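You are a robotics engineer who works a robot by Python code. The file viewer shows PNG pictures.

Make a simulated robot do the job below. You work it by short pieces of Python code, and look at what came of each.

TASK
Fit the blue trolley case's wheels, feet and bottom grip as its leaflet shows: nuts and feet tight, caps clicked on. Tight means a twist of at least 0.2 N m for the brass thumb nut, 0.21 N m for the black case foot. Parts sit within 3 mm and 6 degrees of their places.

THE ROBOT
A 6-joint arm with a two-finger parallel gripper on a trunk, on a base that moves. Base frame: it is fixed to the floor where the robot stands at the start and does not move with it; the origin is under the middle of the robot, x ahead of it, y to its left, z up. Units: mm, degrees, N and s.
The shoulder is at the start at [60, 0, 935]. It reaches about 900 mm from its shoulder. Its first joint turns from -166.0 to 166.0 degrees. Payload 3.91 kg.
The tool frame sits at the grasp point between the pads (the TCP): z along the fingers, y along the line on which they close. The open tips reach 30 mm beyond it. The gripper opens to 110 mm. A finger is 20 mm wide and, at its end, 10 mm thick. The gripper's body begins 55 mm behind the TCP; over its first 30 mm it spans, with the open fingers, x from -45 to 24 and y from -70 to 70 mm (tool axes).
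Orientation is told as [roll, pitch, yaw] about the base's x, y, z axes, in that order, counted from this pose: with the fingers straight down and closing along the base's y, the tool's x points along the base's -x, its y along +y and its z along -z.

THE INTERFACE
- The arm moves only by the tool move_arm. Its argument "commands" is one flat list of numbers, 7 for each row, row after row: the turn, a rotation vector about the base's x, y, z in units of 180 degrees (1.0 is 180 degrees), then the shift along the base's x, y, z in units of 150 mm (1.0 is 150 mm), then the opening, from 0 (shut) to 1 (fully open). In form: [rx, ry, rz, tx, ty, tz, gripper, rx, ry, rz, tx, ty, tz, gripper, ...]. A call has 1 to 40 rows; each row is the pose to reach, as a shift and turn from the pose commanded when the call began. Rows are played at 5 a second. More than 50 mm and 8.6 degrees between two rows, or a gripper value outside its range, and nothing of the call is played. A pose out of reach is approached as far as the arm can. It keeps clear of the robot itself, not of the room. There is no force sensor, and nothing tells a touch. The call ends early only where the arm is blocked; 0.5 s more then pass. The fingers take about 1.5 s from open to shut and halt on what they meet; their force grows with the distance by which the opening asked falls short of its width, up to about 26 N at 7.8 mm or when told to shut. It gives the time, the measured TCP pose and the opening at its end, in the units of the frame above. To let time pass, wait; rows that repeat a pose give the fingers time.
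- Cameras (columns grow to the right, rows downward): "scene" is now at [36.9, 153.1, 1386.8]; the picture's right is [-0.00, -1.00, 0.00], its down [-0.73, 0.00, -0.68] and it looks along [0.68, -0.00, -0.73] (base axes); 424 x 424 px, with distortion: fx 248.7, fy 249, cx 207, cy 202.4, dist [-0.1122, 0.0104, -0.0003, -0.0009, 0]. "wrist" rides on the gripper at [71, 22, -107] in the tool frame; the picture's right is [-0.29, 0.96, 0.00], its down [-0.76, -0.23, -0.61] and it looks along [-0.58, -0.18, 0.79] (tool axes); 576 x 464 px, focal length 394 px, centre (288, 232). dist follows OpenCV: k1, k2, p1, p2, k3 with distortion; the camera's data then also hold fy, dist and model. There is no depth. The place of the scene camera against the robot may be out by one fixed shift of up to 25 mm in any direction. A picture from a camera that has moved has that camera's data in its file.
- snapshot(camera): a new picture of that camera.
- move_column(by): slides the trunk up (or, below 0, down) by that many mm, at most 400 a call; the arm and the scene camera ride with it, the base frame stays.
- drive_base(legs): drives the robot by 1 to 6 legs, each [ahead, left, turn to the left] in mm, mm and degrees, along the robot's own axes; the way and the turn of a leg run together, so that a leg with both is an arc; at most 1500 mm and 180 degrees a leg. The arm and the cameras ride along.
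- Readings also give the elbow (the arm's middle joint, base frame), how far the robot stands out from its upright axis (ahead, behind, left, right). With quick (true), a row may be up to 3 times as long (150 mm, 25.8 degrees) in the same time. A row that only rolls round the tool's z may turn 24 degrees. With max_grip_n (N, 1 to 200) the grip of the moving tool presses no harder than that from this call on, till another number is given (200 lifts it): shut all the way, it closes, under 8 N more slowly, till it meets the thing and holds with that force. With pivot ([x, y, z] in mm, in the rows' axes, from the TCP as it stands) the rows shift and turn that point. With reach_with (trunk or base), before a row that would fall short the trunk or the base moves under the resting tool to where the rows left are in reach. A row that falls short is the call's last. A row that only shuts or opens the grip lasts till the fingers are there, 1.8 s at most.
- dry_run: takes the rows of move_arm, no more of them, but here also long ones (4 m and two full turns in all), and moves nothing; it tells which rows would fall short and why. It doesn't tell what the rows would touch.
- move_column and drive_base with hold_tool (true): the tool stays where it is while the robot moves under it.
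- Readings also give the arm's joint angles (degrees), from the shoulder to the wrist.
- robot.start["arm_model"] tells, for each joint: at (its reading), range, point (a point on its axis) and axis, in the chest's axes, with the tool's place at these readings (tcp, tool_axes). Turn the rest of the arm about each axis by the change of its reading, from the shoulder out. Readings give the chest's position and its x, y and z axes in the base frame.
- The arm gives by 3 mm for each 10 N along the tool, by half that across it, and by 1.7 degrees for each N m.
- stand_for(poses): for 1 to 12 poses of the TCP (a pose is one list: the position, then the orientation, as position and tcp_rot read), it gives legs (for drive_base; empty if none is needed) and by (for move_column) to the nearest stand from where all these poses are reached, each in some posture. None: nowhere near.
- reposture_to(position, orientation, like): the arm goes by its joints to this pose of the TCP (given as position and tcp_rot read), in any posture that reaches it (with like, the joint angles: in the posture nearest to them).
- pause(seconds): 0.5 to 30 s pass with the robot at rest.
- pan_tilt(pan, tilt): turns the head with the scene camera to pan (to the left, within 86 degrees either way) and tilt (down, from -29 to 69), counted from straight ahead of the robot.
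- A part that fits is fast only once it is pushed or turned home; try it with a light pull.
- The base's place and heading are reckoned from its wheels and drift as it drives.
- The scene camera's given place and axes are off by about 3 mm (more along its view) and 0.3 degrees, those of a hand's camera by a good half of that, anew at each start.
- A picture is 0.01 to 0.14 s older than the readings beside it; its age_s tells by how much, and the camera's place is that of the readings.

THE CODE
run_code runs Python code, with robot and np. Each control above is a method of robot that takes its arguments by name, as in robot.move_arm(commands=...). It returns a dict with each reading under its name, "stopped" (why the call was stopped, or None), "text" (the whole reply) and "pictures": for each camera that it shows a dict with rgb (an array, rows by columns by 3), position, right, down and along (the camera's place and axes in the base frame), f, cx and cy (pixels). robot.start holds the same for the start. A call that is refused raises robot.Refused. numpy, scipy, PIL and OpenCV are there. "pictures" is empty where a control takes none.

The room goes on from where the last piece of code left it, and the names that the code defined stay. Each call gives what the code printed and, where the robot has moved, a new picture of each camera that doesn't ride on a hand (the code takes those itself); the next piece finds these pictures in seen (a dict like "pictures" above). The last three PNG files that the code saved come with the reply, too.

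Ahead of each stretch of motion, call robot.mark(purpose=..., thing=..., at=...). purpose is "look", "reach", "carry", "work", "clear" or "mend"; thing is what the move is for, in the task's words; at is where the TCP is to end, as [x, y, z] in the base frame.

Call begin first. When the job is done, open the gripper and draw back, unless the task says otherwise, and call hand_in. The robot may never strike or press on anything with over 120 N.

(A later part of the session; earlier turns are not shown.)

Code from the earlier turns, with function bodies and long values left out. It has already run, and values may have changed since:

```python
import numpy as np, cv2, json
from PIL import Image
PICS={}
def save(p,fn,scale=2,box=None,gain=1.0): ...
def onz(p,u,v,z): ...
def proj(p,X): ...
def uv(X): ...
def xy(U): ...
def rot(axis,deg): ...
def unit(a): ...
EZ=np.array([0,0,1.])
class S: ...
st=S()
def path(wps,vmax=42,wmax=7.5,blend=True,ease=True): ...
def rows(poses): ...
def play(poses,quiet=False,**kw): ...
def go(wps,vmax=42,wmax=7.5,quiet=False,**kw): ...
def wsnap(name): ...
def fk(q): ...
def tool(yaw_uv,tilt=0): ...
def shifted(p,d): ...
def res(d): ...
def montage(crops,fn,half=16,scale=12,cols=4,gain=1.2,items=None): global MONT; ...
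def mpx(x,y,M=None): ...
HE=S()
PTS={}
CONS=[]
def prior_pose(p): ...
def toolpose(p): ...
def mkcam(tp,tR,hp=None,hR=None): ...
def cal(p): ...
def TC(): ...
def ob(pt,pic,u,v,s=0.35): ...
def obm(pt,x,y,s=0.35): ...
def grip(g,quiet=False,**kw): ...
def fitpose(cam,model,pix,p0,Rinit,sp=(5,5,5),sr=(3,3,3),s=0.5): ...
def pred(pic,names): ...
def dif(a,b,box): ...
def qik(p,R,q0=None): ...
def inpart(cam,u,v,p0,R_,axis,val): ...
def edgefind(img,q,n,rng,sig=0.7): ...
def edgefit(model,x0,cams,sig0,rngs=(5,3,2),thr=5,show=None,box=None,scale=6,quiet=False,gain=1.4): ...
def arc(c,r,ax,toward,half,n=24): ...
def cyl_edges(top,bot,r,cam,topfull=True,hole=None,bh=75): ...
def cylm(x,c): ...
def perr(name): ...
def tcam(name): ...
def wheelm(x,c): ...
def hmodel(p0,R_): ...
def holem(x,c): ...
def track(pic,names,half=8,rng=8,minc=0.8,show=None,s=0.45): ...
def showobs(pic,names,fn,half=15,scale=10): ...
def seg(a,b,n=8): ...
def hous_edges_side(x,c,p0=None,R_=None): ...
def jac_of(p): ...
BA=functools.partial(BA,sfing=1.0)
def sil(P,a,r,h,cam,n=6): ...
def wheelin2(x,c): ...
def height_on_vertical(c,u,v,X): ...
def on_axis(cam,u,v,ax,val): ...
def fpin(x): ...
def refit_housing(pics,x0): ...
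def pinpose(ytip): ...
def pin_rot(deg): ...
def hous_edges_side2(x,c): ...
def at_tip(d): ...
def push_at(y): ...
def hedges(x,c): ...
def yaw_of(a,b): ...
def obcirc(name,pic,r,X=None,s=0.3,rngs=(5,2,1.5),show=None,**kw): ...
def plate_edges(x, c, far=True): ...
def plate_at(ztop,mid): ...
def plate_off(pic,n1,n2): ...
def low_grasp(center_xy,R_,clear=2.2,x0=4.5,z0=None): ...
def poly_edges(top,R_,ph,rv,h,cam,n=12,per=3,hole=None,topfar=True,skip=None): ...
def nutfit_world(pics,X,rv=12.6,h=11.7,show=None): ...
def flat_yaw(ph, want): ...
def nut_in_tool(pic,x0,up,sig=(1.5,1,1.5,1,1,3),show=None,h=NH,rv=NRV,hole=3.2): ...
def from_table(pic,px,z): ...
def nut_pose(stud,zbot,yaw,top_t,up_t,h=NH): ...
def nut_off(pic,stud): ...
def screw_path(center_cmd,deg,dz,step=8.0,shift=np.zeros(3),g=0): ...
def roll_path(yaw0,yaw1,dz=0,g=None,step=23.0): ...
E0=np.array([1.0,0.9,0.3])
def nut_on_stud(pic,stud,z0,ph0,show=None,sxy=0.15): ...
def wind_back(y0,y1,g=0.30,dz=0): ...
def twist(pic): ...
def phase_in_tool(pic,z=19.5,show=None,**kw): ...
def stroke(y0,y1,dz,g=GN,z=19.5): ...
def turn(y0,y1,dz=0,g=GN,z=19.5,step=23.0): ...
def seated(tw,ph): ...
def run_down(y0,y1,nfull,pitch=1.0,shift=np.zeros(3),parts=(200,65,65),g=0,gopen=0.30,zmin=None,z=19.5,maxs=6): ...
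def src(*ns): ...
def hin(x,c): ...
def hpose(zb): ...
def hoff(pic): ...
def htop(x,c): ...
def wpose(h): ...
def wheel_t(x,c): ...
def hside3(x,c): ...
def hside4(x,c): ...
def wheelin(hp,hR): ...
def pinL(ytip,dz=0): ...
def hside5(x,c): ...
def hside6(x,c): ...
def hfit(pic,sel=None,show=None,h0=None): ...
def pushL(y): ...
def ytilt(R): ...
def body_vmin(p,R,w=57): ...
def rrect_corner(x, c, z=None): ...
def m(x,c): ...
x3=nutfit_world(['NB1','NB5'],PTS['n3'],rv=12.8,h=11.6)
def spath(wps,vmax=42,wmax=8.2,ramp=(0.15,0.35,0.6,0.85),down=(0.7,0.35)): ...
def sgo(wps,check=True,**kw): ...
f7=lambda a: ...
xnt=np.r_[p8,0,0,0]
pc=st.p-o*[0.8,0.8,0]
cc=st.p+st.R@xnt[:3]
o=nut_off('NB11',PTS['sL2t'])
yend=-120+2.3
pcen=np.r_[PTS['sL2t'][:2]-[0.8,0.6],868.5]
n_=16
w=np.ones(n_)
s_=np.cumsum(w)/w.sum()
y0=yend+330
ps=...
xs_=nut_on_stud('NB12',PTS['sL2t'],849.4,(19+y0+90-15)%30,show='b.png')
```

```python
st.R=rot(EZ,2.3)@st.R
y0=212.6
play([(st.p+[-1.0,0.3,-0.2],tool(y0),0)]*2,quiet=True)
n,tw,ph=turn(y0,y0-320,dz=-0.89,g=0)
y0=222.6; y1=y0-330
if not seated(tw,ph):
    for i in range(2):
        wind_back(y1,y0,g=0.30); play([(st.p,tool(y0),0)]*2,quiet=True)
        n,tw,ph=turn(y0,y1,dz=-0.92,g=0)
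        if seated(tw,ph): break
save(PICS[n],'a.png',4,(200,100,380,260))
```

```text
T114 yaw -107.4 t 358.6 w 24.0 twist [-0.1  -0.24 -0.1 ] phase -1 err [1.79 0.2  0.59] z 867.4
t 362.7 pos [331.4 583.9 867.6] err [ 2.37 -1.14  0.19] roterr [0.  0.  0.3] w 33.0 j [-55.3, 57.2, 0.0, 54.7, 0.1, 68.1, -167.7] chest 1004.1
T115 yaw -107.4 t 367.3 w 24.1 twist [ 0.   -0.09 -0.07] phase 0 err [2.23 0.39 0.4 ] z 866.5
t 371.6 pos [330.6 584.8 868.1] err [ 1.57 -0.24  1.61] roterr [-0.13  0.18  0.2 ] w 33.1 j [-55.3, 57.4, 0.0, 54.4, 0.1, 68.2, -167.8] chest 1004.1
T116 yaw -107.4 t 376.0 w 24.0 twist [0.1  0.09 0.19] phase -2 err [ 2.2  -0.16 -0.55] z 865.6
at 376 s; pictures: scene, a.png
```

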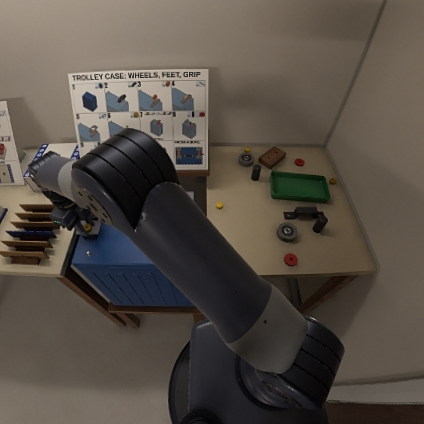

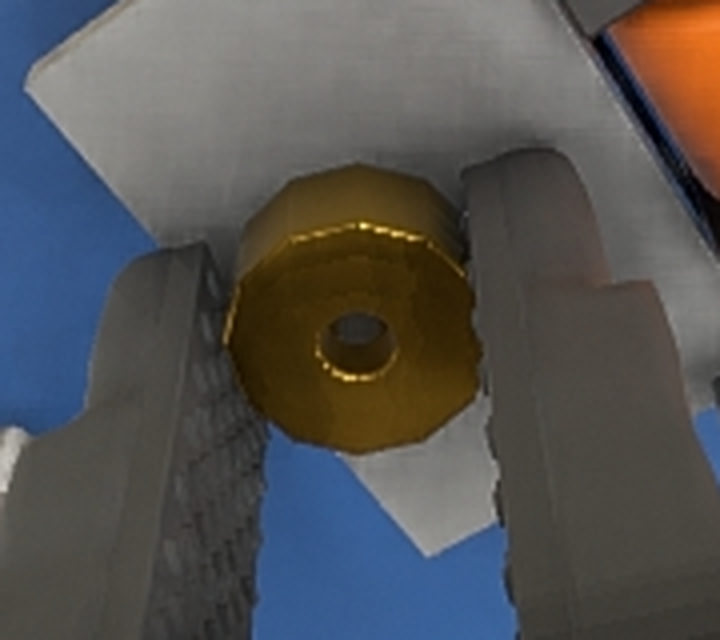

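```python
def finish(y1,back,parts,zmin=865.2,g=0,gopen=0.30,z=19.5,pitch=1.0):
    y=y1+back; wind_back(y1,y,g=gopen); play([(st.p,tool(y),g)]*2,quiet=True)
    for d in parts:
        dz=max(-pitch*d/360,min(0,zmin-st.p[2]))
        n,tw,ph=turn(y,y-d,dz=dz,g=g,z=z); y-=d
        if seated(tw,ph): break
    return n,y
n,y=finish(y1,300,(140,40,40,40,40))
save(PICS[n],'a.png',4,(200,100,380,260))
```

```text
t 379.9 pos [331.2 584.7 865.9] err [ 2.17 -0.34  0.33] roterr [0.34 0.21 0.1 ] w 33.1 j [-55.2, 57.3, 0.0, 54.7, 0.3, 67.7, -137.8] chest 1004.1
T117 yaw 52.599999999999994 t 382.6 w 24.0 twist [0.2  0.33 0.38] phase 0 err [1.89 0.31 0.26] z 865.2
T118 yaw 12.599999999999994 t 383.5 w 24.4 twist [0.   0.09 0.21] phase 2 err [ 2.09 -0.01 -0.29] z 865.2
T119 yaw -27.400000000000006 t 384.4 w 24.7 twist [0.1  0.22 0.31] phase 10 err [2.59 0.72 0.66] z 865.2
at 384 s; pictures: scene, a.png
```

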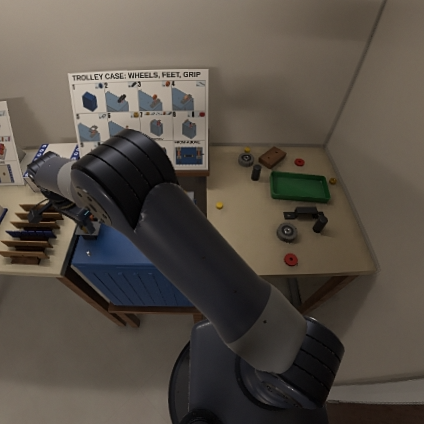

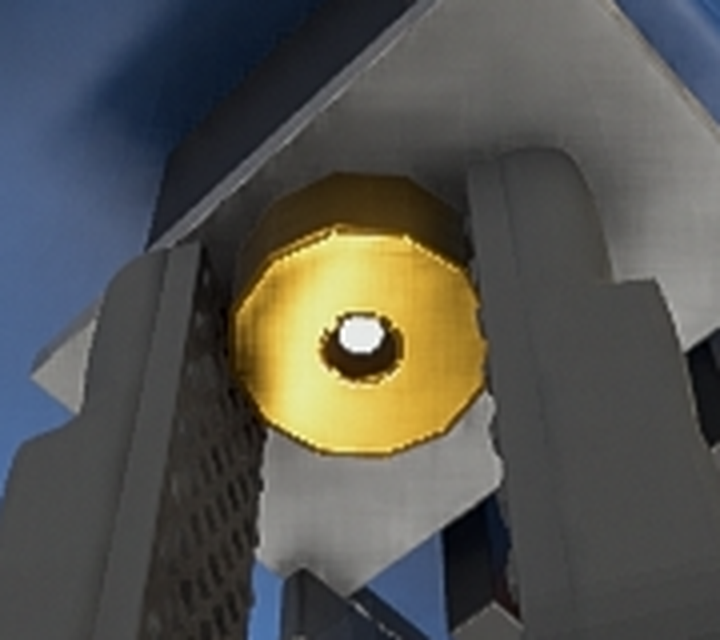

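```python
for n_ in ['T101','T102','T103','T104','T105','T106','T107','T108','T109','T110','T111','T112','T113','T114','T115','T116','T117','T118','T119']:
    ph,xc=phase_in_tool(n_); print(n_,ytilt(PICS[n_]['cR']@rot([1,0,0],0.01))[0],'w',PICS[n_]['gw'],'tw',twist(n_),'ph',ph,xc)
Image.fromarray(np.hstack([PICS[n]['rgb'][135:225,245:335] for n in('T116','T117','T118','T119')])).resize((1600,400),Image.LANCZOS).save('a.png')
```

```text
T101 -135.5 w 24.3 tw [-0.3  -0.31 -0.09] ph 1 [-2.29 -0.42 23.03]
T102 -135.5 w 24.3 tw [-0.2  -0.15 -0.13] ph 1 [-2.44 -0.55 24.41]
T103 35.0 w 24.3 tw [-0.1  -0.11 -0.03] ph -1 [-2.42 -0.99 24.59]
T104 -50.0 w 24.3 tw [-0.2  -0.33 -0.16] ph 1 [ 0.25 -0.03 20.09]
T105 -135.5 w 24.9 tw [ 0.1  -0.03  0.07] ph -15 [-2.   -0.69 23.64]
T106 -60.5 w 23.9 tw [-0.    0.1   0.03] ph -1 [ 0.   -0.04 19.07]
T107 -66.5 w 24.1 tw [0.9  0.94 1.  ] ph 4 [-0.85 -0.03 19.35]
T108 -80.5 w 24.4 tw [0.5  0.5  0.54] ph -14 [-1.54 -0.19 20.93]
T109 -136.7 w 24.0 tw [-0.2  -0.23 -0.09] ph 1 [-0.1   0.08 19.26]
T110 -136.7 w 23.9 tw [ 0.   -0.05  0.01] ph 0 [-1.34 -0.04 20.41]
T111 -136.7 w 24.2 tw [-0.2  -0.28 -0.05] ph 0 [-1.2  -0.02 19.63]
T112 -6.7 w 23.7 tw [0.   0.13 0.21] ph 0 [-0.21  0.18 18.98]
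T113 -71.7 w 24.2 tw [1.   0.83 0.9 ] ph 5 [-1.32  0.03 19.85]
T114 -107.4 w 24.0 tw [-0.1  -0.24 -0.1 ] ph -1 [-1.57 -0.51 22.1 ]
T115 -107.4 w 24.1 tw [ 0.   -0.09 -0.07] ph 0 [-2.28 -0.58 22.73]
T116 -107.4 w 24.0 tw [0.1  0.09 0.19] ph -2 [-0.59 -0.32 20.22]
T117 52.6 w 24.0 tw [0.2  0.33 0.38] ph 0 [-3.57 -0.91 24.14]
T118 12.6 w 24.4 tw [0.   0.09 0.21] ph 2 [-2.84 -0.45 22.94]
T119 -27.4 w 24.7 tw [0.1  0.22 0.31] ph 10 [-3.98 -0.86 25.22]
at 384 s; pictures: a.png
```

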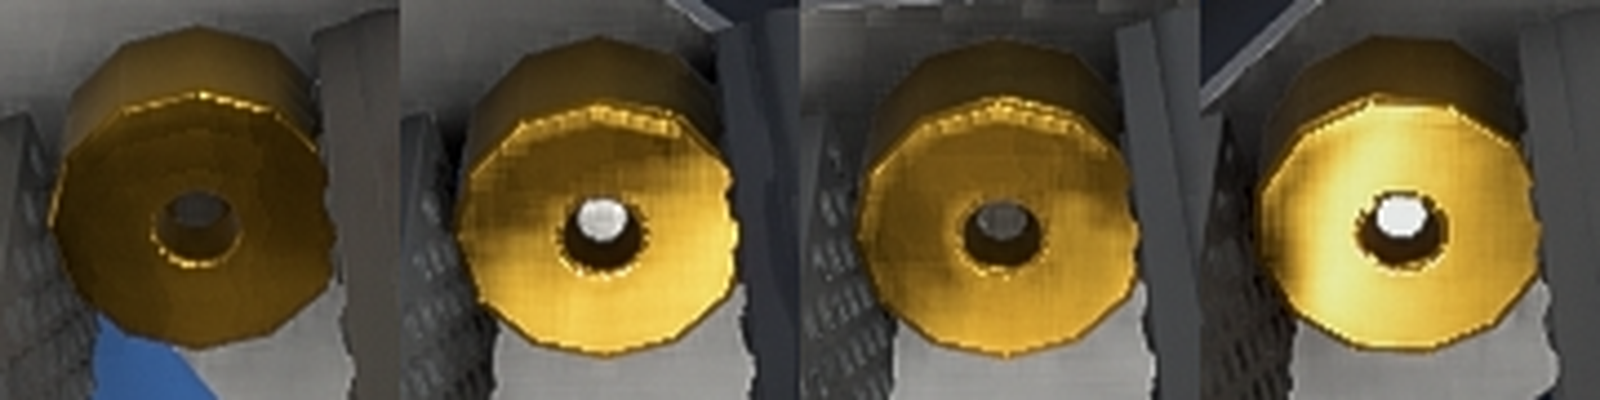

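```python
n,tw,ph=turn(y,y-25,dz=0,g=0,step=6); y-=25
save(PICS[n],'a.png',4,(200,100,380,260))
```

```text
T120 yaw -52.400000000000006 t 385.8 w 24.4 twist [0.7  0.64 0.79] phase 5 err [1.91 0.67 0.4 ] z 865.2
at 386 s; pictures: scene, a.png
```

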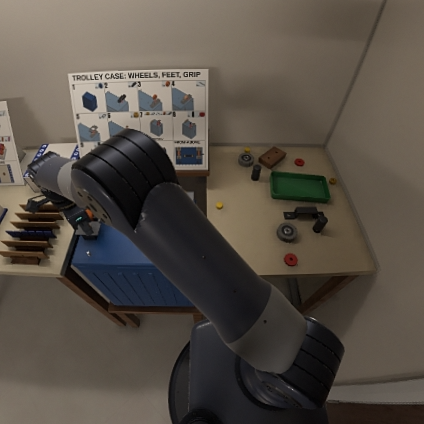

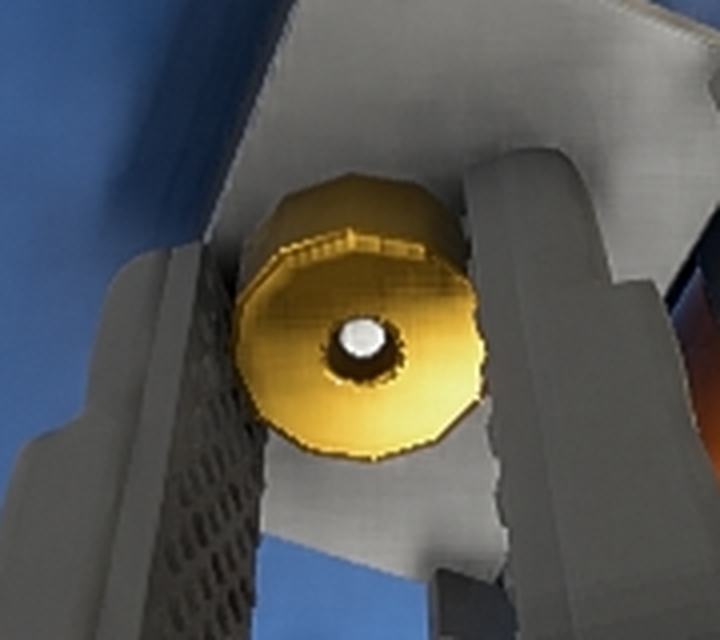

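```python
robot.mark(purpose='clear',thing='brass thumb nut (left, near)',at=(st.p+[0,0,50]).tolist())
grip(0.31,quiet=True)
go([(st.p+[0,0,22],st.R,0.33,14),(st.p+xy([3,-8,58]),tool(y-3),0.35,25)],quiet=True)
wsnap('NB13')
yn=flat_yaw(x3[3],-80); Rnu=tool(yn,25); pn=low_grasp(x3[:3],Rnu,clear=0.6,x0=7); print(yn,uv(pn),round(body_vmin(pn,Rnu),1),round(body_vmin(pn,Rnu,70),1))
robot.mark(purpose='reach',thing='brass thumb nut (left, far)',at=pn.tolist())
wp=[(xy([540,260,935]),tool(-58,5),0.35),(xy([650,-30,935]),tool(-68,15),0.35),(xy([732,-280,900]),tool(yn,24),0.35),(pn-Rnu[:,2]*35-E0,Rnu,0.35,25)]
sgo(wp,ramp=(0.5,))
wsnap('NC1'); save(PICS['NC1'],'a.png',2)
obcirc('n3','NC1',3.2); BA(only=['n3'])
x3=nutfit_world(['NB5','NC1'],PTS['n3'],rv=12.8,h=11.6,show='b.png'); print(uv(x3[:3]),flat_yaw(x3[3],-80),perr('NC1'))
save(PICS['NB13'],'c.png',1.5)
```

```text
-76.75339131922847 [ 744.65 -357.49  811.94] -387.6 -390.6
23 every row is in reach
t 393.9 pos [815.4 -83.  841.6] err [ 3.82  0.97 -1.77] roterr [ 0.16  0.31 -0.33] w 38.1 j [21.3, 62.3, 0.0, 53.1, -25.7, 53.0, 69.1] chest 1004.5
  circ n3 NC1 r 3.17 dpx [0.04 0.11]
HE [ 2.33 -0.32 -2.08  0.06  0.01 -0.  ] f -0.0 dq [-0. -0.  0. -0. -0.  0.] fing [-0.21  0.74 -0.69] chi2 236.8 px 0.16 tool px 0.81 pose rms [0.41 0.4  0.34 0.01 0.02 0.02]
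  n3 [ 746.16 -363.59  791.54] [0.21 0.3  0.32]
edgefit [ 823.83 -100.94  791.25   16.15   12.8    11.52] n 99 med 0.2 inl 0.97
[ 746.09 -363.66  791.25] -77.84634937289182 [ 2.59  1.2  -1.83]
at 394 s; pictures: scene, a.png, b.png, c.png
```

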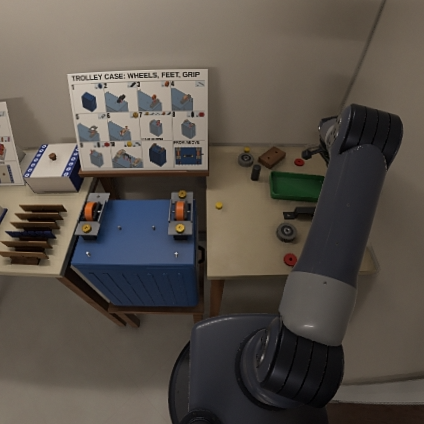

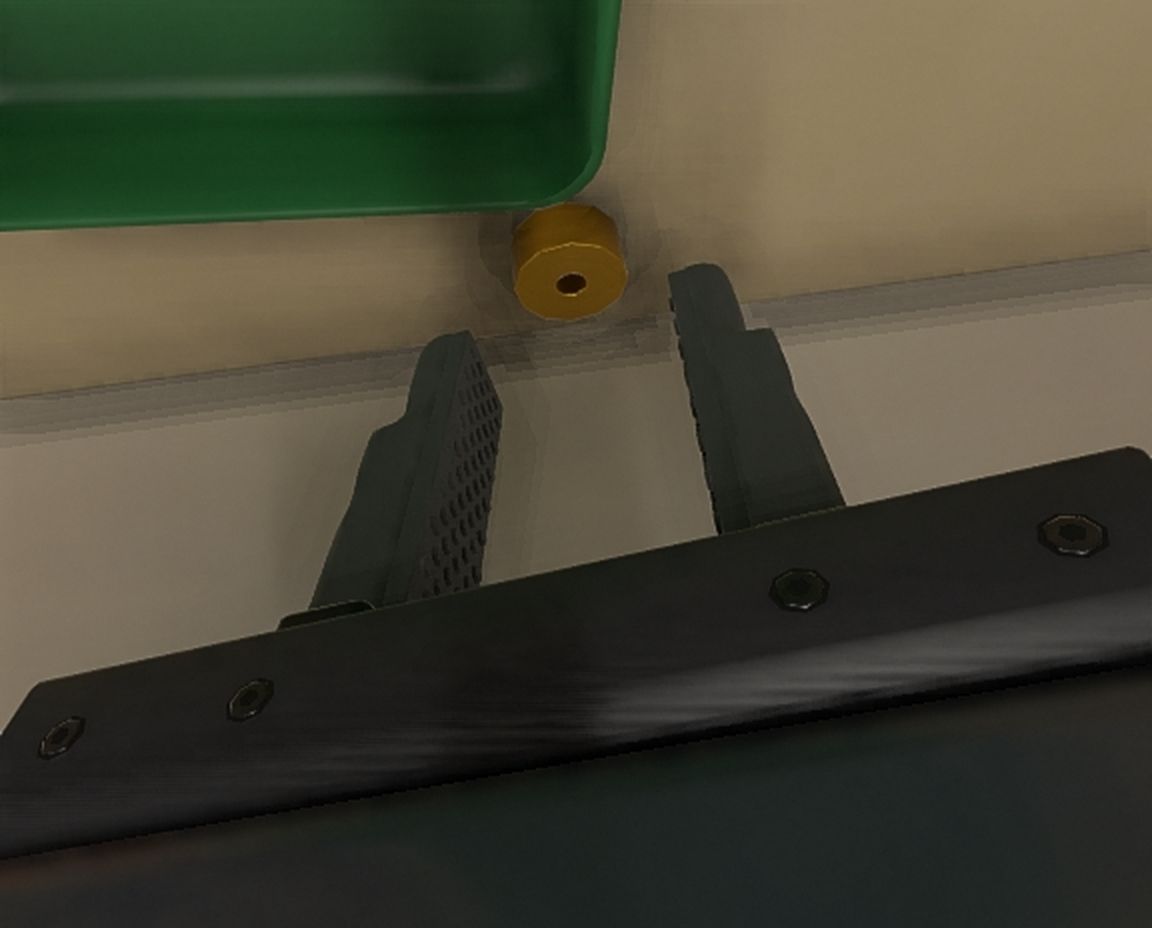

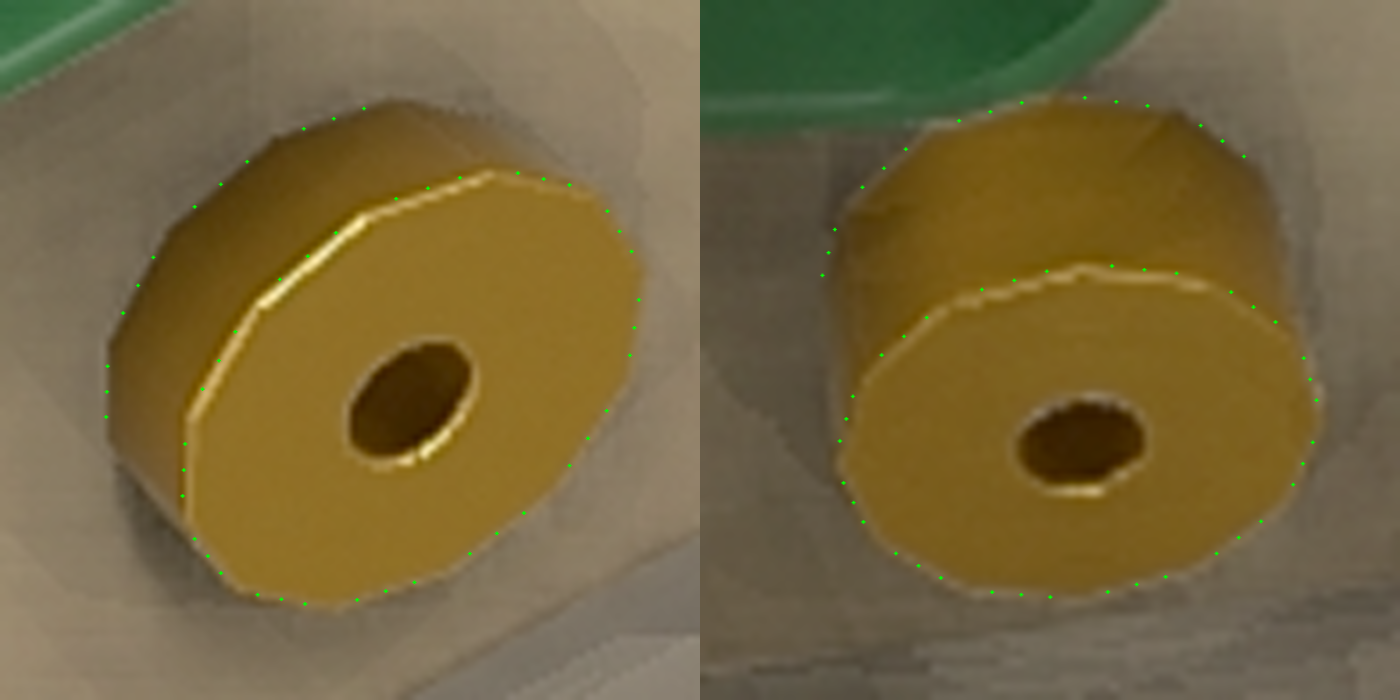

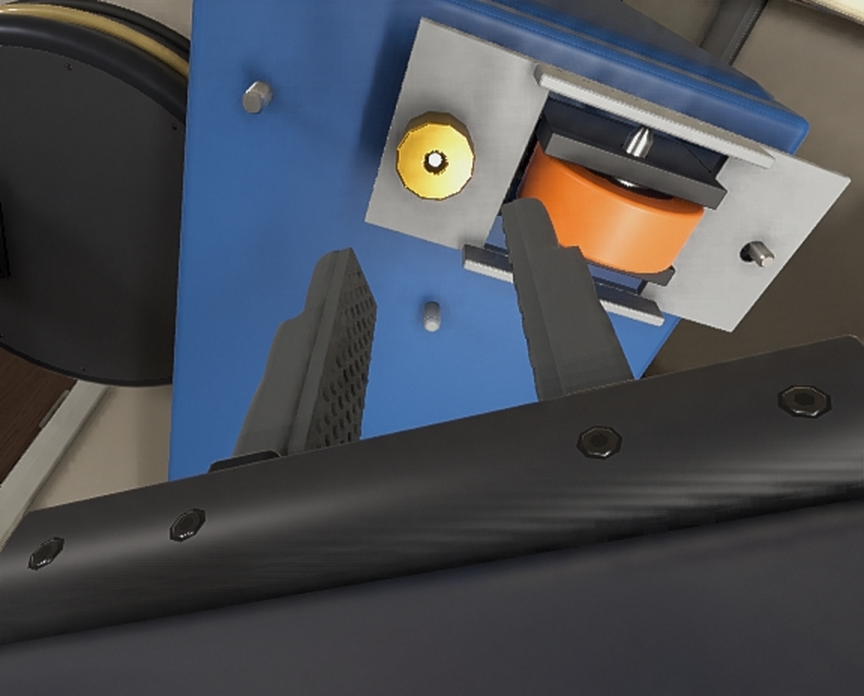

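```python
yn=flat_yaw(x3[3],-80); Rnu=tool(yn,26); pn=low_grasp(x3[:3],Rnu,clear=0.5,x0=7); e=np.array([2.3,0.8,-0.6]); print(round(body_vmin(pn,Rnu),1))
go([(pn-e-Rnu[:,2]*10,Rnu,0.31,12),(pn-e,Rnu,0.30,5)])
play([(st.p,st.R,0)]*3)
wsnap('NC2'); save(PICS['NC2'],'a.png',4,(200,110,380,260))
```

```text
-384.9
t 395.5 pos [820.3 -95.5 811.9] err [ 2.32  0.37 -0.48] roterr [-0.01  0.21 -0.04] w 33.1 j [22.1, 66.1, 0.0, 51.4, -27.9, 50.9, 71.3] chest 1004.5
t 396.5 pos [820.3 -95.6 811.9] err [ 2.32  0.27 -0.48] roterr [-0.01  0.21 -0.04] w 24.3 j [22.1, 66.1, 0.0, 51.3, -27.9, 51.0, 71.2] chest 1004.5
at 397 s; pictures: scene, a.png
```

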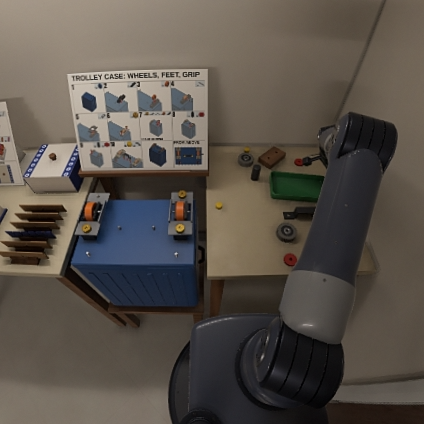

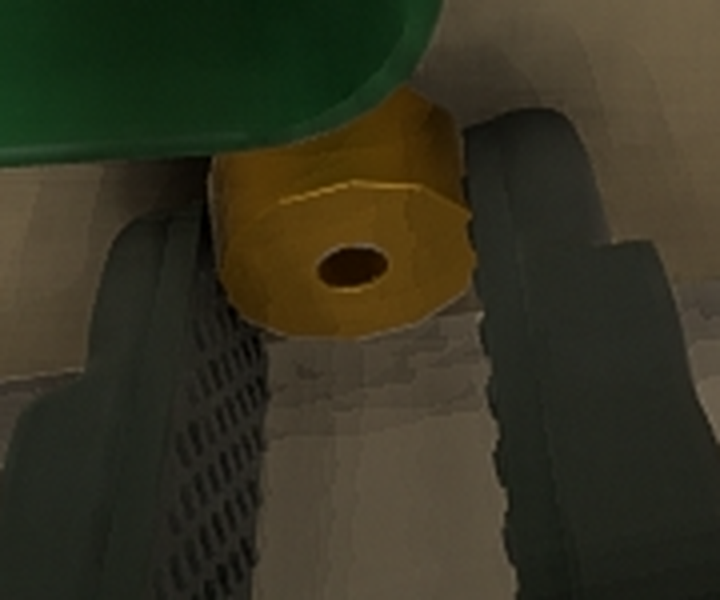

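```python
t0,up0=from_table('NC2',(200+353/4,110+267/4),791.6); print(t0,up0)
robot.mark(purpose='carry',thing='brass thumb nut (left, far)',at=xy([629,438,870]).tolist())
go([(st.p+[0,0,6],Rnu,0,3.5),(st.p+[0,0,20]+xy([0,2,0]),Rnu,0,8),(st.p+[0,0,48]+xy([-2,10,0]),Rnu,0,12)])
wsnap('NC3')
x,nu=nut_in_tool('NC3',[*t0,0,0,0],up0,sig=(1,0.4,0.5,2,0.5,3),show='a.png'); print(dif('NC2','NC3',(262,155,315,195)))
xnt=np.r_[t0[0],0.15,t0[2],0,0,0]; nup=unit([up0[0],0,up0[2]])
sN=PTS['sL1t']
for yw in(125,112,90,46,0,-30,-45,-55,-65):
    p_,R_=nut_pose(sN,sN[2]-6,yw,xnt[:3],nup); print(yw,qik(p_,R_),'cam',uv(p_+R_@HE.p).round())
```

```text
[ 3.07  0.29 21.05] [-0.44 -0.   -0.9 ]
t 398.4 pos [816.  -86.3 861.1] err [3.16 0.77 0.72] roterr [-0.01  0.41 -0.23] w 24.3 j [21.2, 60.9, 0.0, 52.5, -26.6, 54.9, 69.8] chest 1004.5
edgefit [ 3.32  0.21 20.88  1.13  0.2   2.47] n 75 med 0.43 inl 0.81
(array([-0.12,  0.18], dtype=float32), 0.944)
125 (array([-38.,  71.,  30.,  26.,  78., -92.]), np.float64(0.0), 660) cam [679. 337. 936.]
112 (array([-39.,  67.,  39.,  27.,  68., -82.]), np.float64(0.0), 638) cam [652. 328. 936.]
90 (array([-40.,  61.,  51.,  25.,  53., -62.]), np.float64(0.0), 606) cam [606. 327. 936.]
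46 (array([-47.,  56.,  60.,  -0.,  38.,   1.]), np.float64(0.0), 576) cam [529. 376. 936.]
0 (array([-53.,  62.,  50., -25.,  55.,  65.]), np.float64(0.0), 610) cam [507. 469. 936.]
-30 (array([-55.,  70.,  32., -27.,  77.,  91.]), np.float64(0.0), 656) cam [534. 526. 936.]
-45 (array([-55.,  77.,  18., -25.,  89., 101.]), np.float64(0.0), 681) cam [558. 547. 936.]
-55 (array([-54.,  84.,   4., -25., 100., 107.]), np.float64(0.0), 697) cam [576. 558. 936.]
-65 (array([-54.,  85.,   2., -23., 103., 115.]), np.float64(10.0), 713) cam [596. 565. 936.]
at 398 s; pictures: scene, a.png
```

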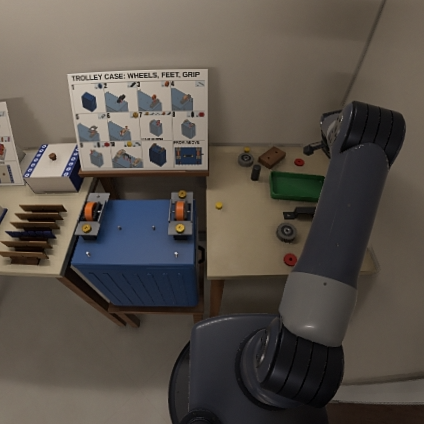

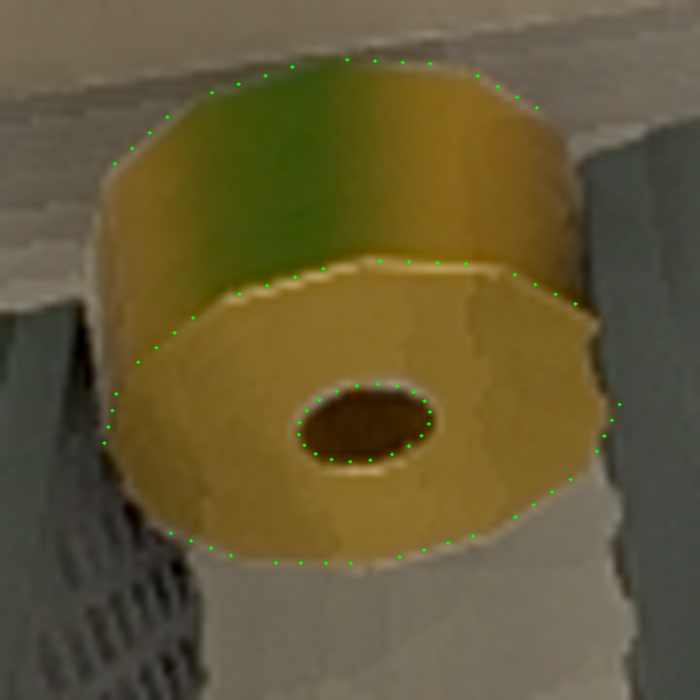

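```python
Y0=115; ph_,Rh_=nut_pose(sN,sN[2]+18,Y0,xnt[:3],nup); E1=np.array([1.8,0.6,0.2])
wp=[(xy([725,-290,900]),tool(-62,26),0,28),(xy([665,-60,935]),tool(-5,24),0),(xy([632,190,938]),tool(55,24),0),(xy([630,400,922]),tool(105,26),0),(ph_-E1,Rh_,0,18)]
sgo(wp)
wsnap('NC4'); save(PICS['NC4'],'a.png',2)
print(dif('NC3','NC4',(262,155,315,195)))
```

```text
29 every row is in reach
t 405.1 pos [453.2 622.2 893. ] err [ 2.76  0.11 -0.51] roterr [ 0.27  0.01 -0.29] w 24.3 j [-38.6, 65.6, 0.0, 37.3, 26.7, 72.2, -83.6] chest 1004.1
(array([-0.42, -4.44], dtype=float32), 0.695)
at 405 s; pictures: scene, a.png
```

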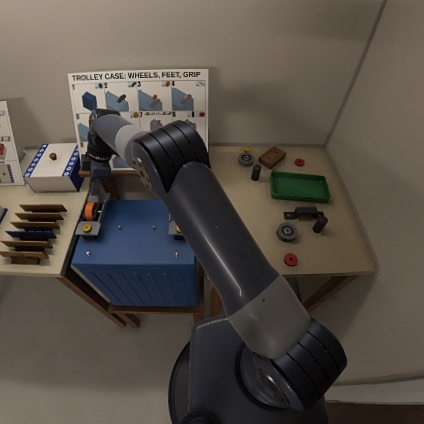

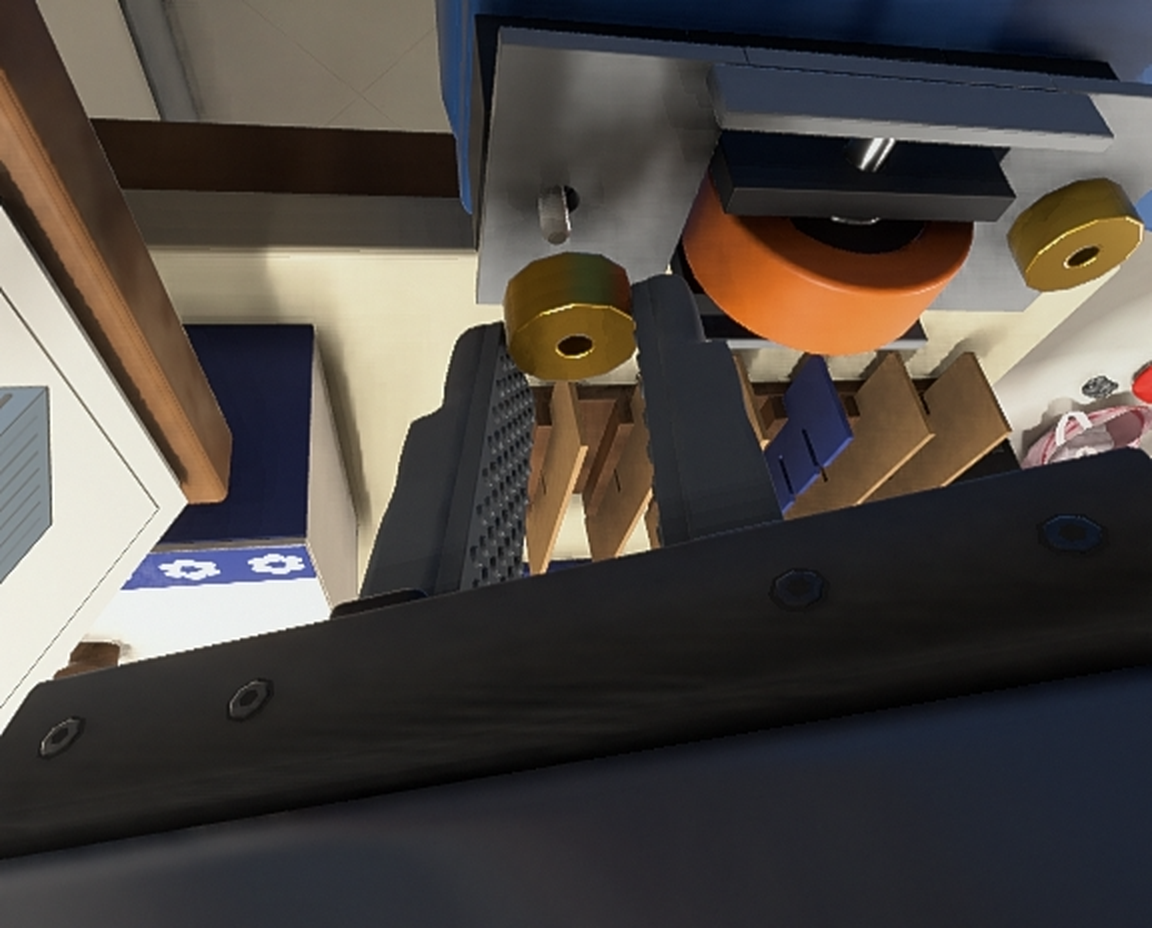

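```python
montage(pred('NC4',['sL1t'])+[('NC4',540,128)],'b.png',half=16,scale=12,cols=2)
Image.fromarray(np.hstack([PICS[n]['rgb'][115:215,236:336] for n in('NC3','NC4')])).resize((1400,700),Image.LANCZOS).save('c.png')
x4_,nu=nut_in_tool('NC4',[4.1,0.2,23,0,0,0],nup,sig=(1,0.3,1,4,0.5,3))
```

```text
edgefit [ 3.96  0.26 22.53  1.72 -0.07  0.24] n 76 med 0.16 inl 0.93
at 405 s; pictures: b.png, c.png
```

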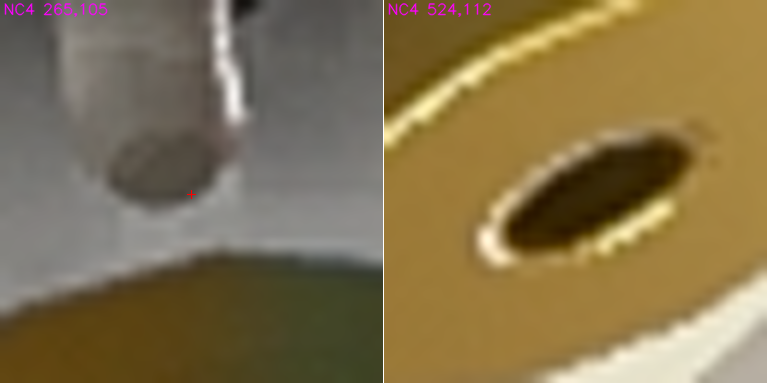

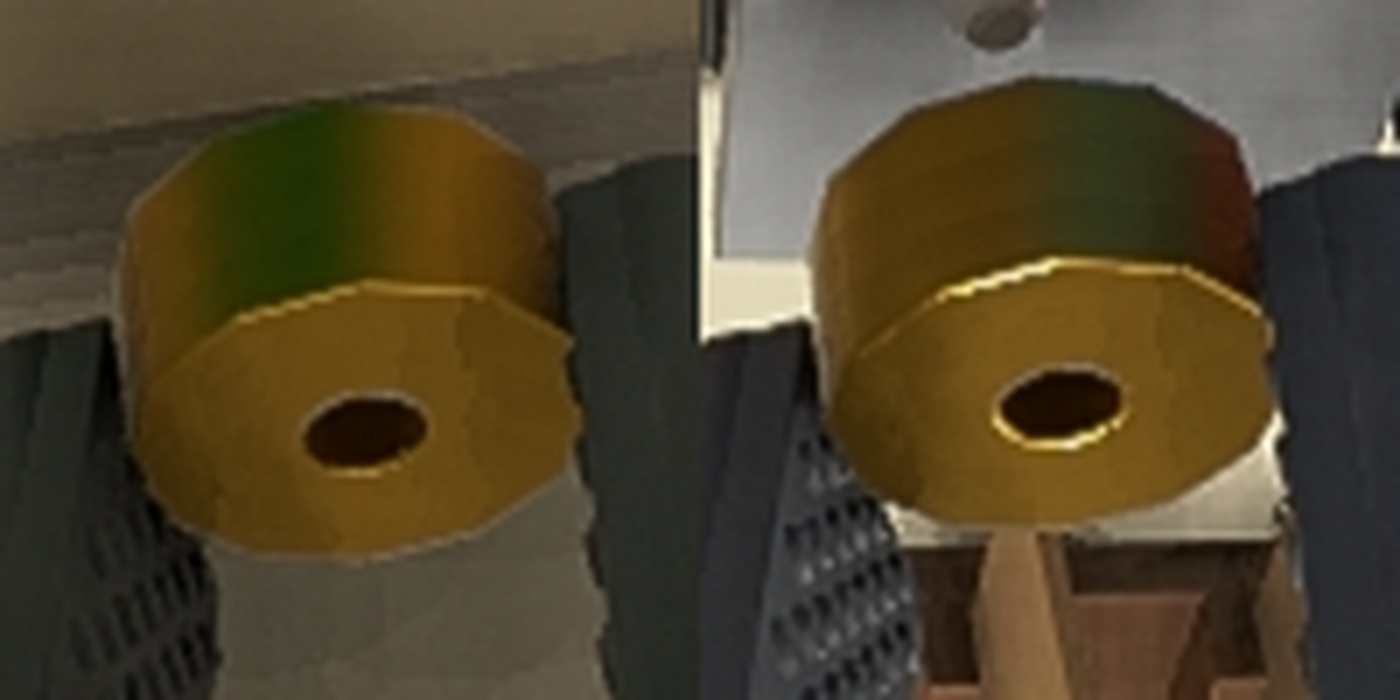

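```python
obm('sL1t',165,169); obm('nL2',595,192,0.5); PTS['nL2']=np.r_[PTS['sL2t'][:2],846.3]
obcirc('nL2','NB13',3.2,X=onz(cal('NB13'),435/1.5,160/1.5,846.3)); track('NB13',['fLt','gLt'])
CONS.append(lambda D:np.r_[(D['nL2'][:2]-D['sL2t'][:2])/0.2,(D['nL2'][2]-846.3)/0.4])
BA(only=['sL','nL'])
xnt=np.r_[3.9,0.25,22.7,0,0,0]; print(proj(TC(),[t0,xnt[:3]]))
o=nut_off('NC4',PTS['sL1t']); print(perr('NC4'))
pc=st.p-o*[1,1,0]
go([(pc+[0,0,-7],st.R,0,6),(pc+[0,0,-o[2]+2.8],st.R,0,5)])
wsnap('NC5'); track('NC5',['nL2']); BA(only=['nL']); o=nut_off('NC5',PTS['sL1t']); print(dif('NC4','NC5',(262,150,315,190)),perr('NC5'))
save(PICS['NC5'],'a.png',2)
```

```text
circ nL2 NB13 r 2.04 dpx [0.04 0.06]
  trk NB13 fLt 0.57 [-1.75 -0.5 ] NB8 REJ
  trk NB13 gLt 0.96 [ 0.  -1.5] PB5 
HE [ 2.29 -0.28 -2.08  0.07  0.01  0.  ] f -0.0 dq [-0. -0.  0. -0. -0.  0.] fing [-0.22  0.73 -0.73] chi2 249.6 px 0.16 tool px 0.86 pose rms [0.42 0.4  0.34 0.01 0.02 0.02]
  sL2t [503.38 445.89 843.64] [0.14 0.16 0.22]
  sL1t [627.58 447.38 843.68] [0.16 0.21 0.22]
  nL2 [503.22 446.05 846.1 ] [0.21 0.2  0.28]
[[288.15 176.69]
 [287.42 172.7 ]]
nut underside - tip [-0.13 -0.17 15.48] tilt [ 0.07 -0.28]
[ 1.88  0.41 -0.65]
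t 406.1 pos [453.1 622.2 881.9] err [ 2.6  -0.09  1.07] roterr [ 0.27  0.01 -0.29] w 24.3 j [-38.6, 66.4, 0.0, 37.7, 26.9, 71.1, -84.3] chest 1004.1
  trk NC5 nL2 0.98 [-1.25  0.  ] NC4 
HE [ 2.29 -0.27 -2.09  0.07  0.01  0.  ] f -0.0 dq [-0. -0.  0. -0. -0.  0.] fing [-0.22  0.73 -0.73] chi2 250.2 px 0.16 tool px 0.88 pose rms [0.42 0.4  0.34 0.01 0.02 0.02]
  nL2 [503.25 446.09 846.06] [0.21 0.19 0.26]
nut underside - tip [ 0.16 -0.41  3.57] tilt [ 0.08 -0.27]
(array([ 0.01, -0.04], dtype=float32), 0.979) [2.19 0.1  0.11]
at 406 s; pictures: scene, a.png
```

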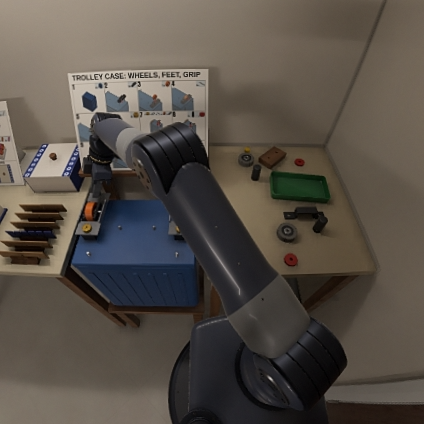

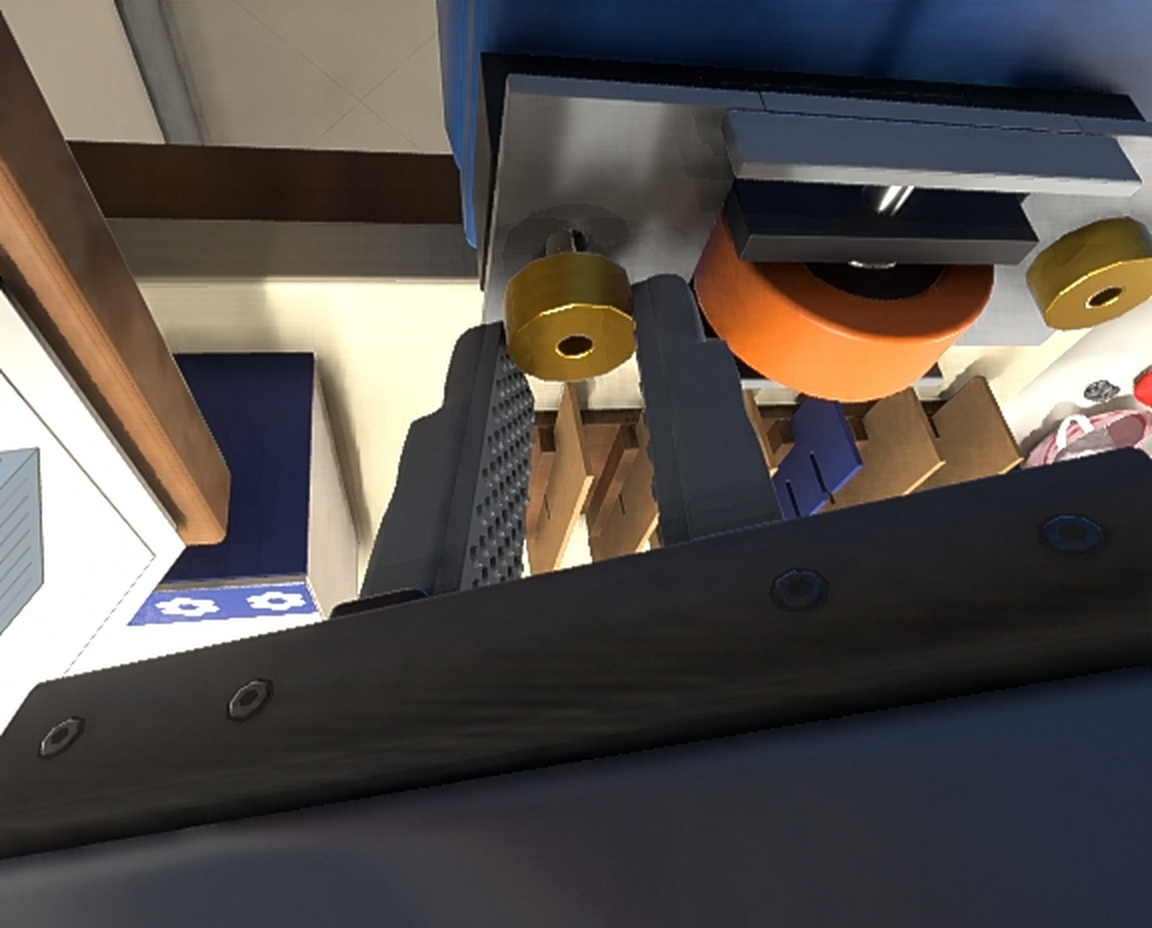

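```python
robot.mark(purpose='work',thing='brass thumb nut (left, far)',at=(st.p+[0,0,-9]).tolist())
pc=st.p-o*[0.7,0.7,0]
play([(pc+[0,0,dz],st.R,0) for dz in(-1.5,-3.8,-6.1,-8,-9.2)])
wsnap('NC6'); track('NC6',['nL2']); BA(only=['nL']); o=nut_off('NC6',PTS['sL1t']); print(dif('NC5','NC6',(262,150,315,190)),perr('NC6'))
save(PICS['NC6'],'a.png',4,(200,100,380,260))
ps=screw_path(st.p+st.R@xnt[:3],150,-0.9,step=8.2); print(robot.dry_run(commands=rows(ps))['text'])
```

```text
t 407.3 pos [453.8 621.7 874. ] err [ 3.5  -0.83  2.37] roterr [ 0.07  0.07 -0.1 ] w 24.3 j [-38.6, 67.2, 0.0, 37.6, 27.0, 70.7, -84.6] chest 1004.1
  trk NC6 nL2 0.99 [-0.5  -0.25] NC5 
HE [ 2.29 -0.27 -2.09  0.06  0.01  0.01] f -0.0 dq [-0. -0.  0. -0. -0.  0.] fing [-0.22  0.74 -0.73] chi2 250.3 px 0.16 tool px 0.88 pose rms [0.42 0.4  0.34 0.01 0.02 0.02]
  nL2 [503.27 446.09 846.03] [0.2  0.18 0.25]
nut underside - tip [ 0.53 -0.76 -4.2 ] tilt [ 0.16 -0.12]
(array([ 0.05, -0.3 ], dtype=float32), 0.945) [ 2.92 -0.24  1.55]
every row is in reach
at 407 s; pictures: scene, a.png
```

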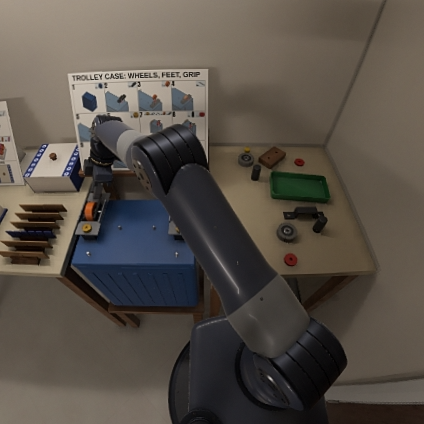

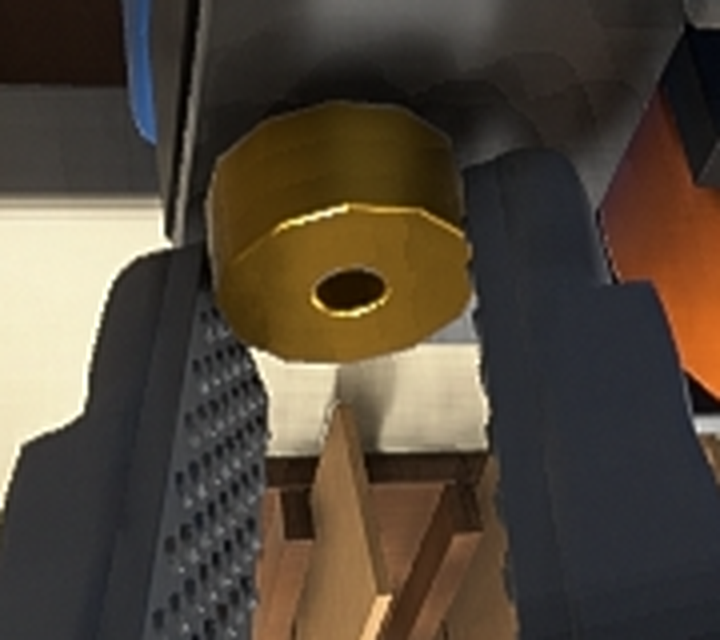

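```python
ps=screw_path(st.p+st.R@xnt[:3],150,-0.8,step=8.2,shift=xy([-0.3,0.4,0]))
play(ps)
wsnap('NC7'); print(twist('NC7'),perr('NC7')); o=nut_off('NC7',PTS['sL1t'])
save(PICS['NC7'],'a.png',2)
Image.fromarray(np.hstack([PICS[n]['rgb'][115:215,236:336] for n in('NC6','NC7')])).resize((1200,600),Image.LANCZOS).save('c.png')
```

```text
t 411.8 pos [441.8 629.5 874. ] err [2.77 0.73 3.17] roterr [-0.23  0.17 -0.13] w 24.3 j [-54.9, 72.4, 0.0, 27.1, -26.2, 81.6, 93.9] chest 1004.1
[-0.13 -0.25 -0.01] [1.64 0.98 2.09]
nut underside - tip [-0.66  0.94 -4.48] tilt [0.11 0.3 ]
at 412 s; pictures: scene, a.png, c.png
```

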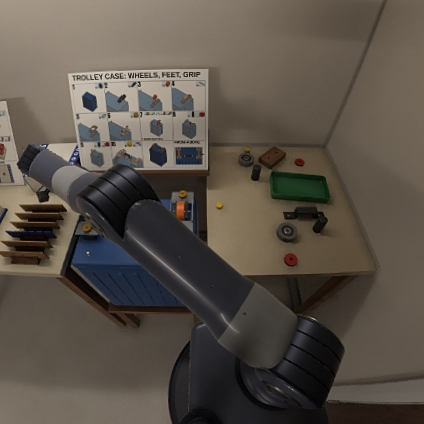

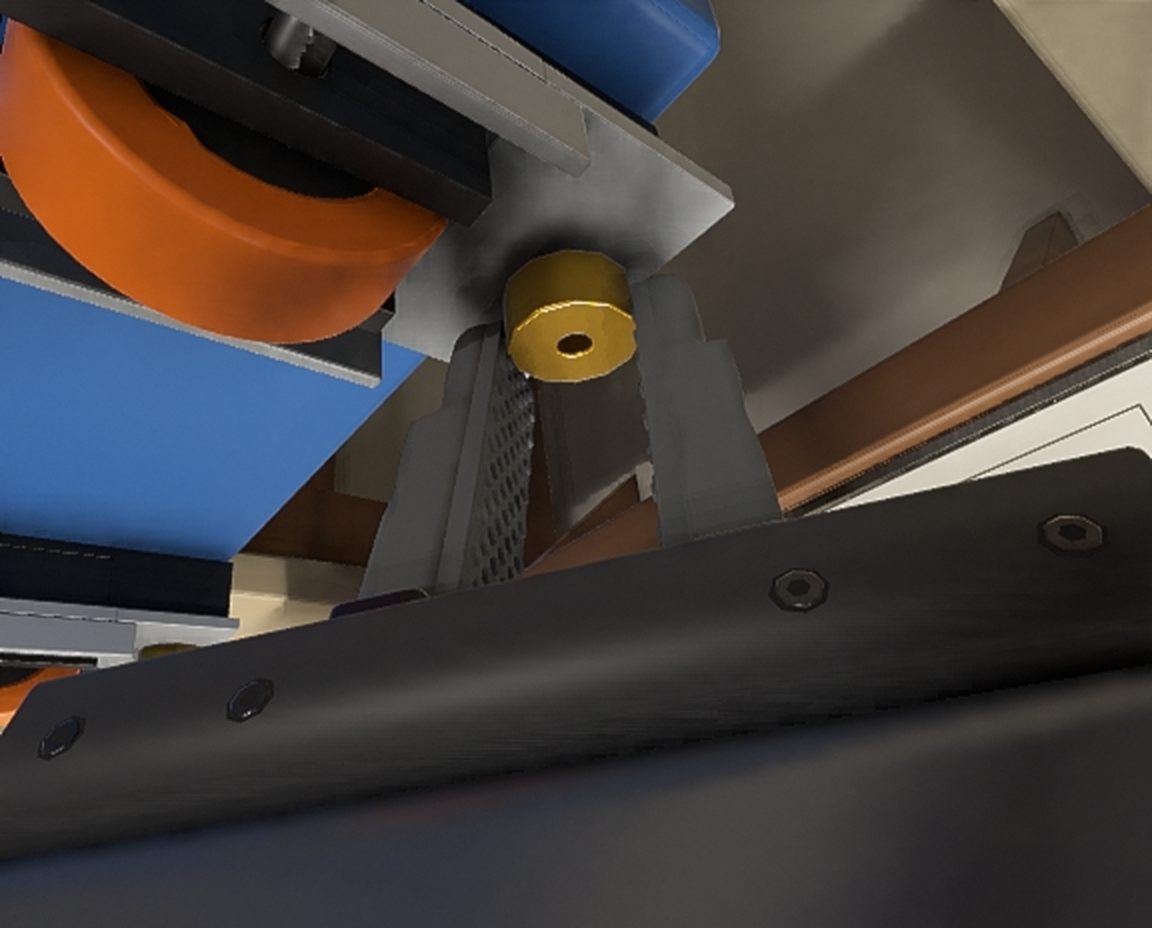

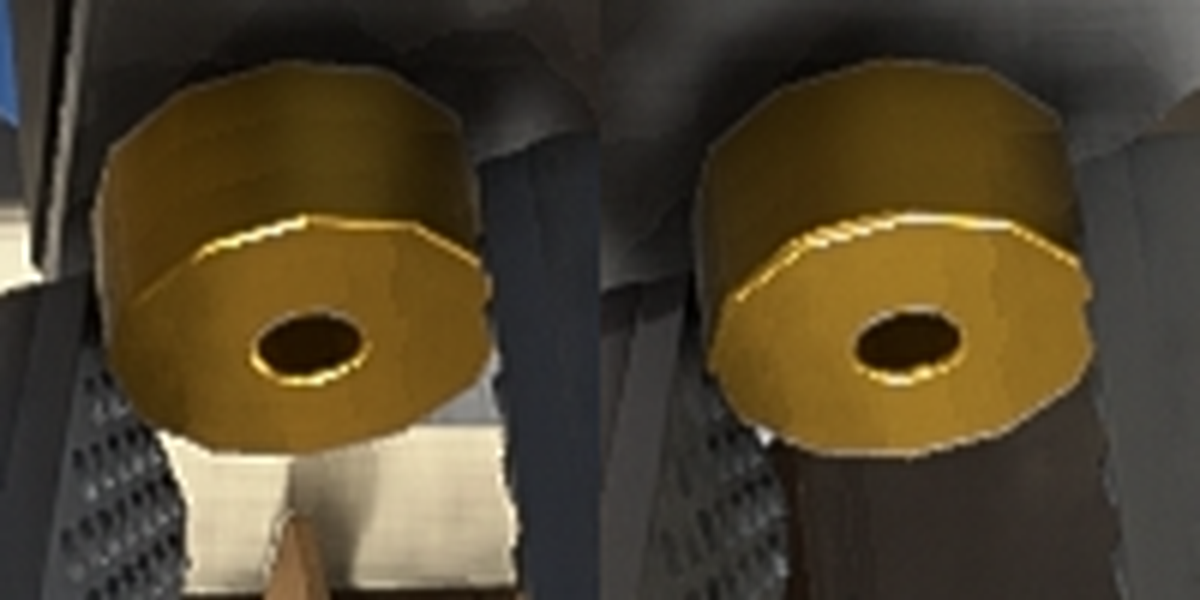

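```python
pcen=np.r_[PTS['sL1t'][:2]-[2.1,0.3],869.2]
grip(0.33,quiet=True)
ps=path([(pcen,tool(-25),0.33)],wmax=8.2)
n_=11; w=np.ones(n_); w[0]=w[-1]=0.5; s_=np.cumsum(w)/w.sum(); y0=205
ps+=[(pcen,tool(-25+(y0+25)*t),0.33-0.03*t) for t in s_]
t=robot.dry_run(commands=rows(ps))['text']; print(t); assert 'every row' in t
play(ps)
wsnap('NC8'); save(PICS['NC8'],'a.png',2)
track('NC8',['nL2','gLt','fLt'],minc=0.7); BA(only=['nL']); print(perr('NC8'))
xs_=nut_on_stud('NC8',PTS['sL1t'],850.2,(19+y0+90-15)%30,show='b.png',sxy=0.3); print(xs_[3],flat_yaw(xs_[3],y0),y0)
```

```text
every row is in reach
t 416.2 pos [449.1 627.7 870.3] err [3.44 0.65 1.1 ] roterr [ 0.21 -0.22 -0.  ] w 33.3 j [-46.6, 72.8, 0.0, 23.3, 0.0, 83.7, -158.5] chest 1004.1
  trk NC8 nL2 0.13 [ 8. -6.] NC6 REJ
  trk NC8 gLt 0.32 [ 0.75 -8.  ] NB9 REJ
  trk NC8 fLt 0.11 [ 1.  -4.5] NB12 REJ
HE [ 2.29 -0.27 -2.09  0.06  0.01  0.01] f -0.0 dq [-0. -0.  0. -0. -0.  0.] fing [-0.22  0.74 -0.73] chi2 250.3 px 0.16 tool px 0.88 pose rms [0.42 0.4  0.34 0.01 0.02 0.02]
  nL2 [503.27 446.09 846.03] [0.2  0.18 0.25]
[2.8  0.45 1.17]
edgefit [447.92 627.2  851.35  29.4 ] n 68 med 0.24 inl 0.96
nut gap above plate 5.2 xy off [ 0.16 -0.14]
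29.395587299449236 205.39558729944923 205
at 416 s; pictures: scene, a.png, b.png
```

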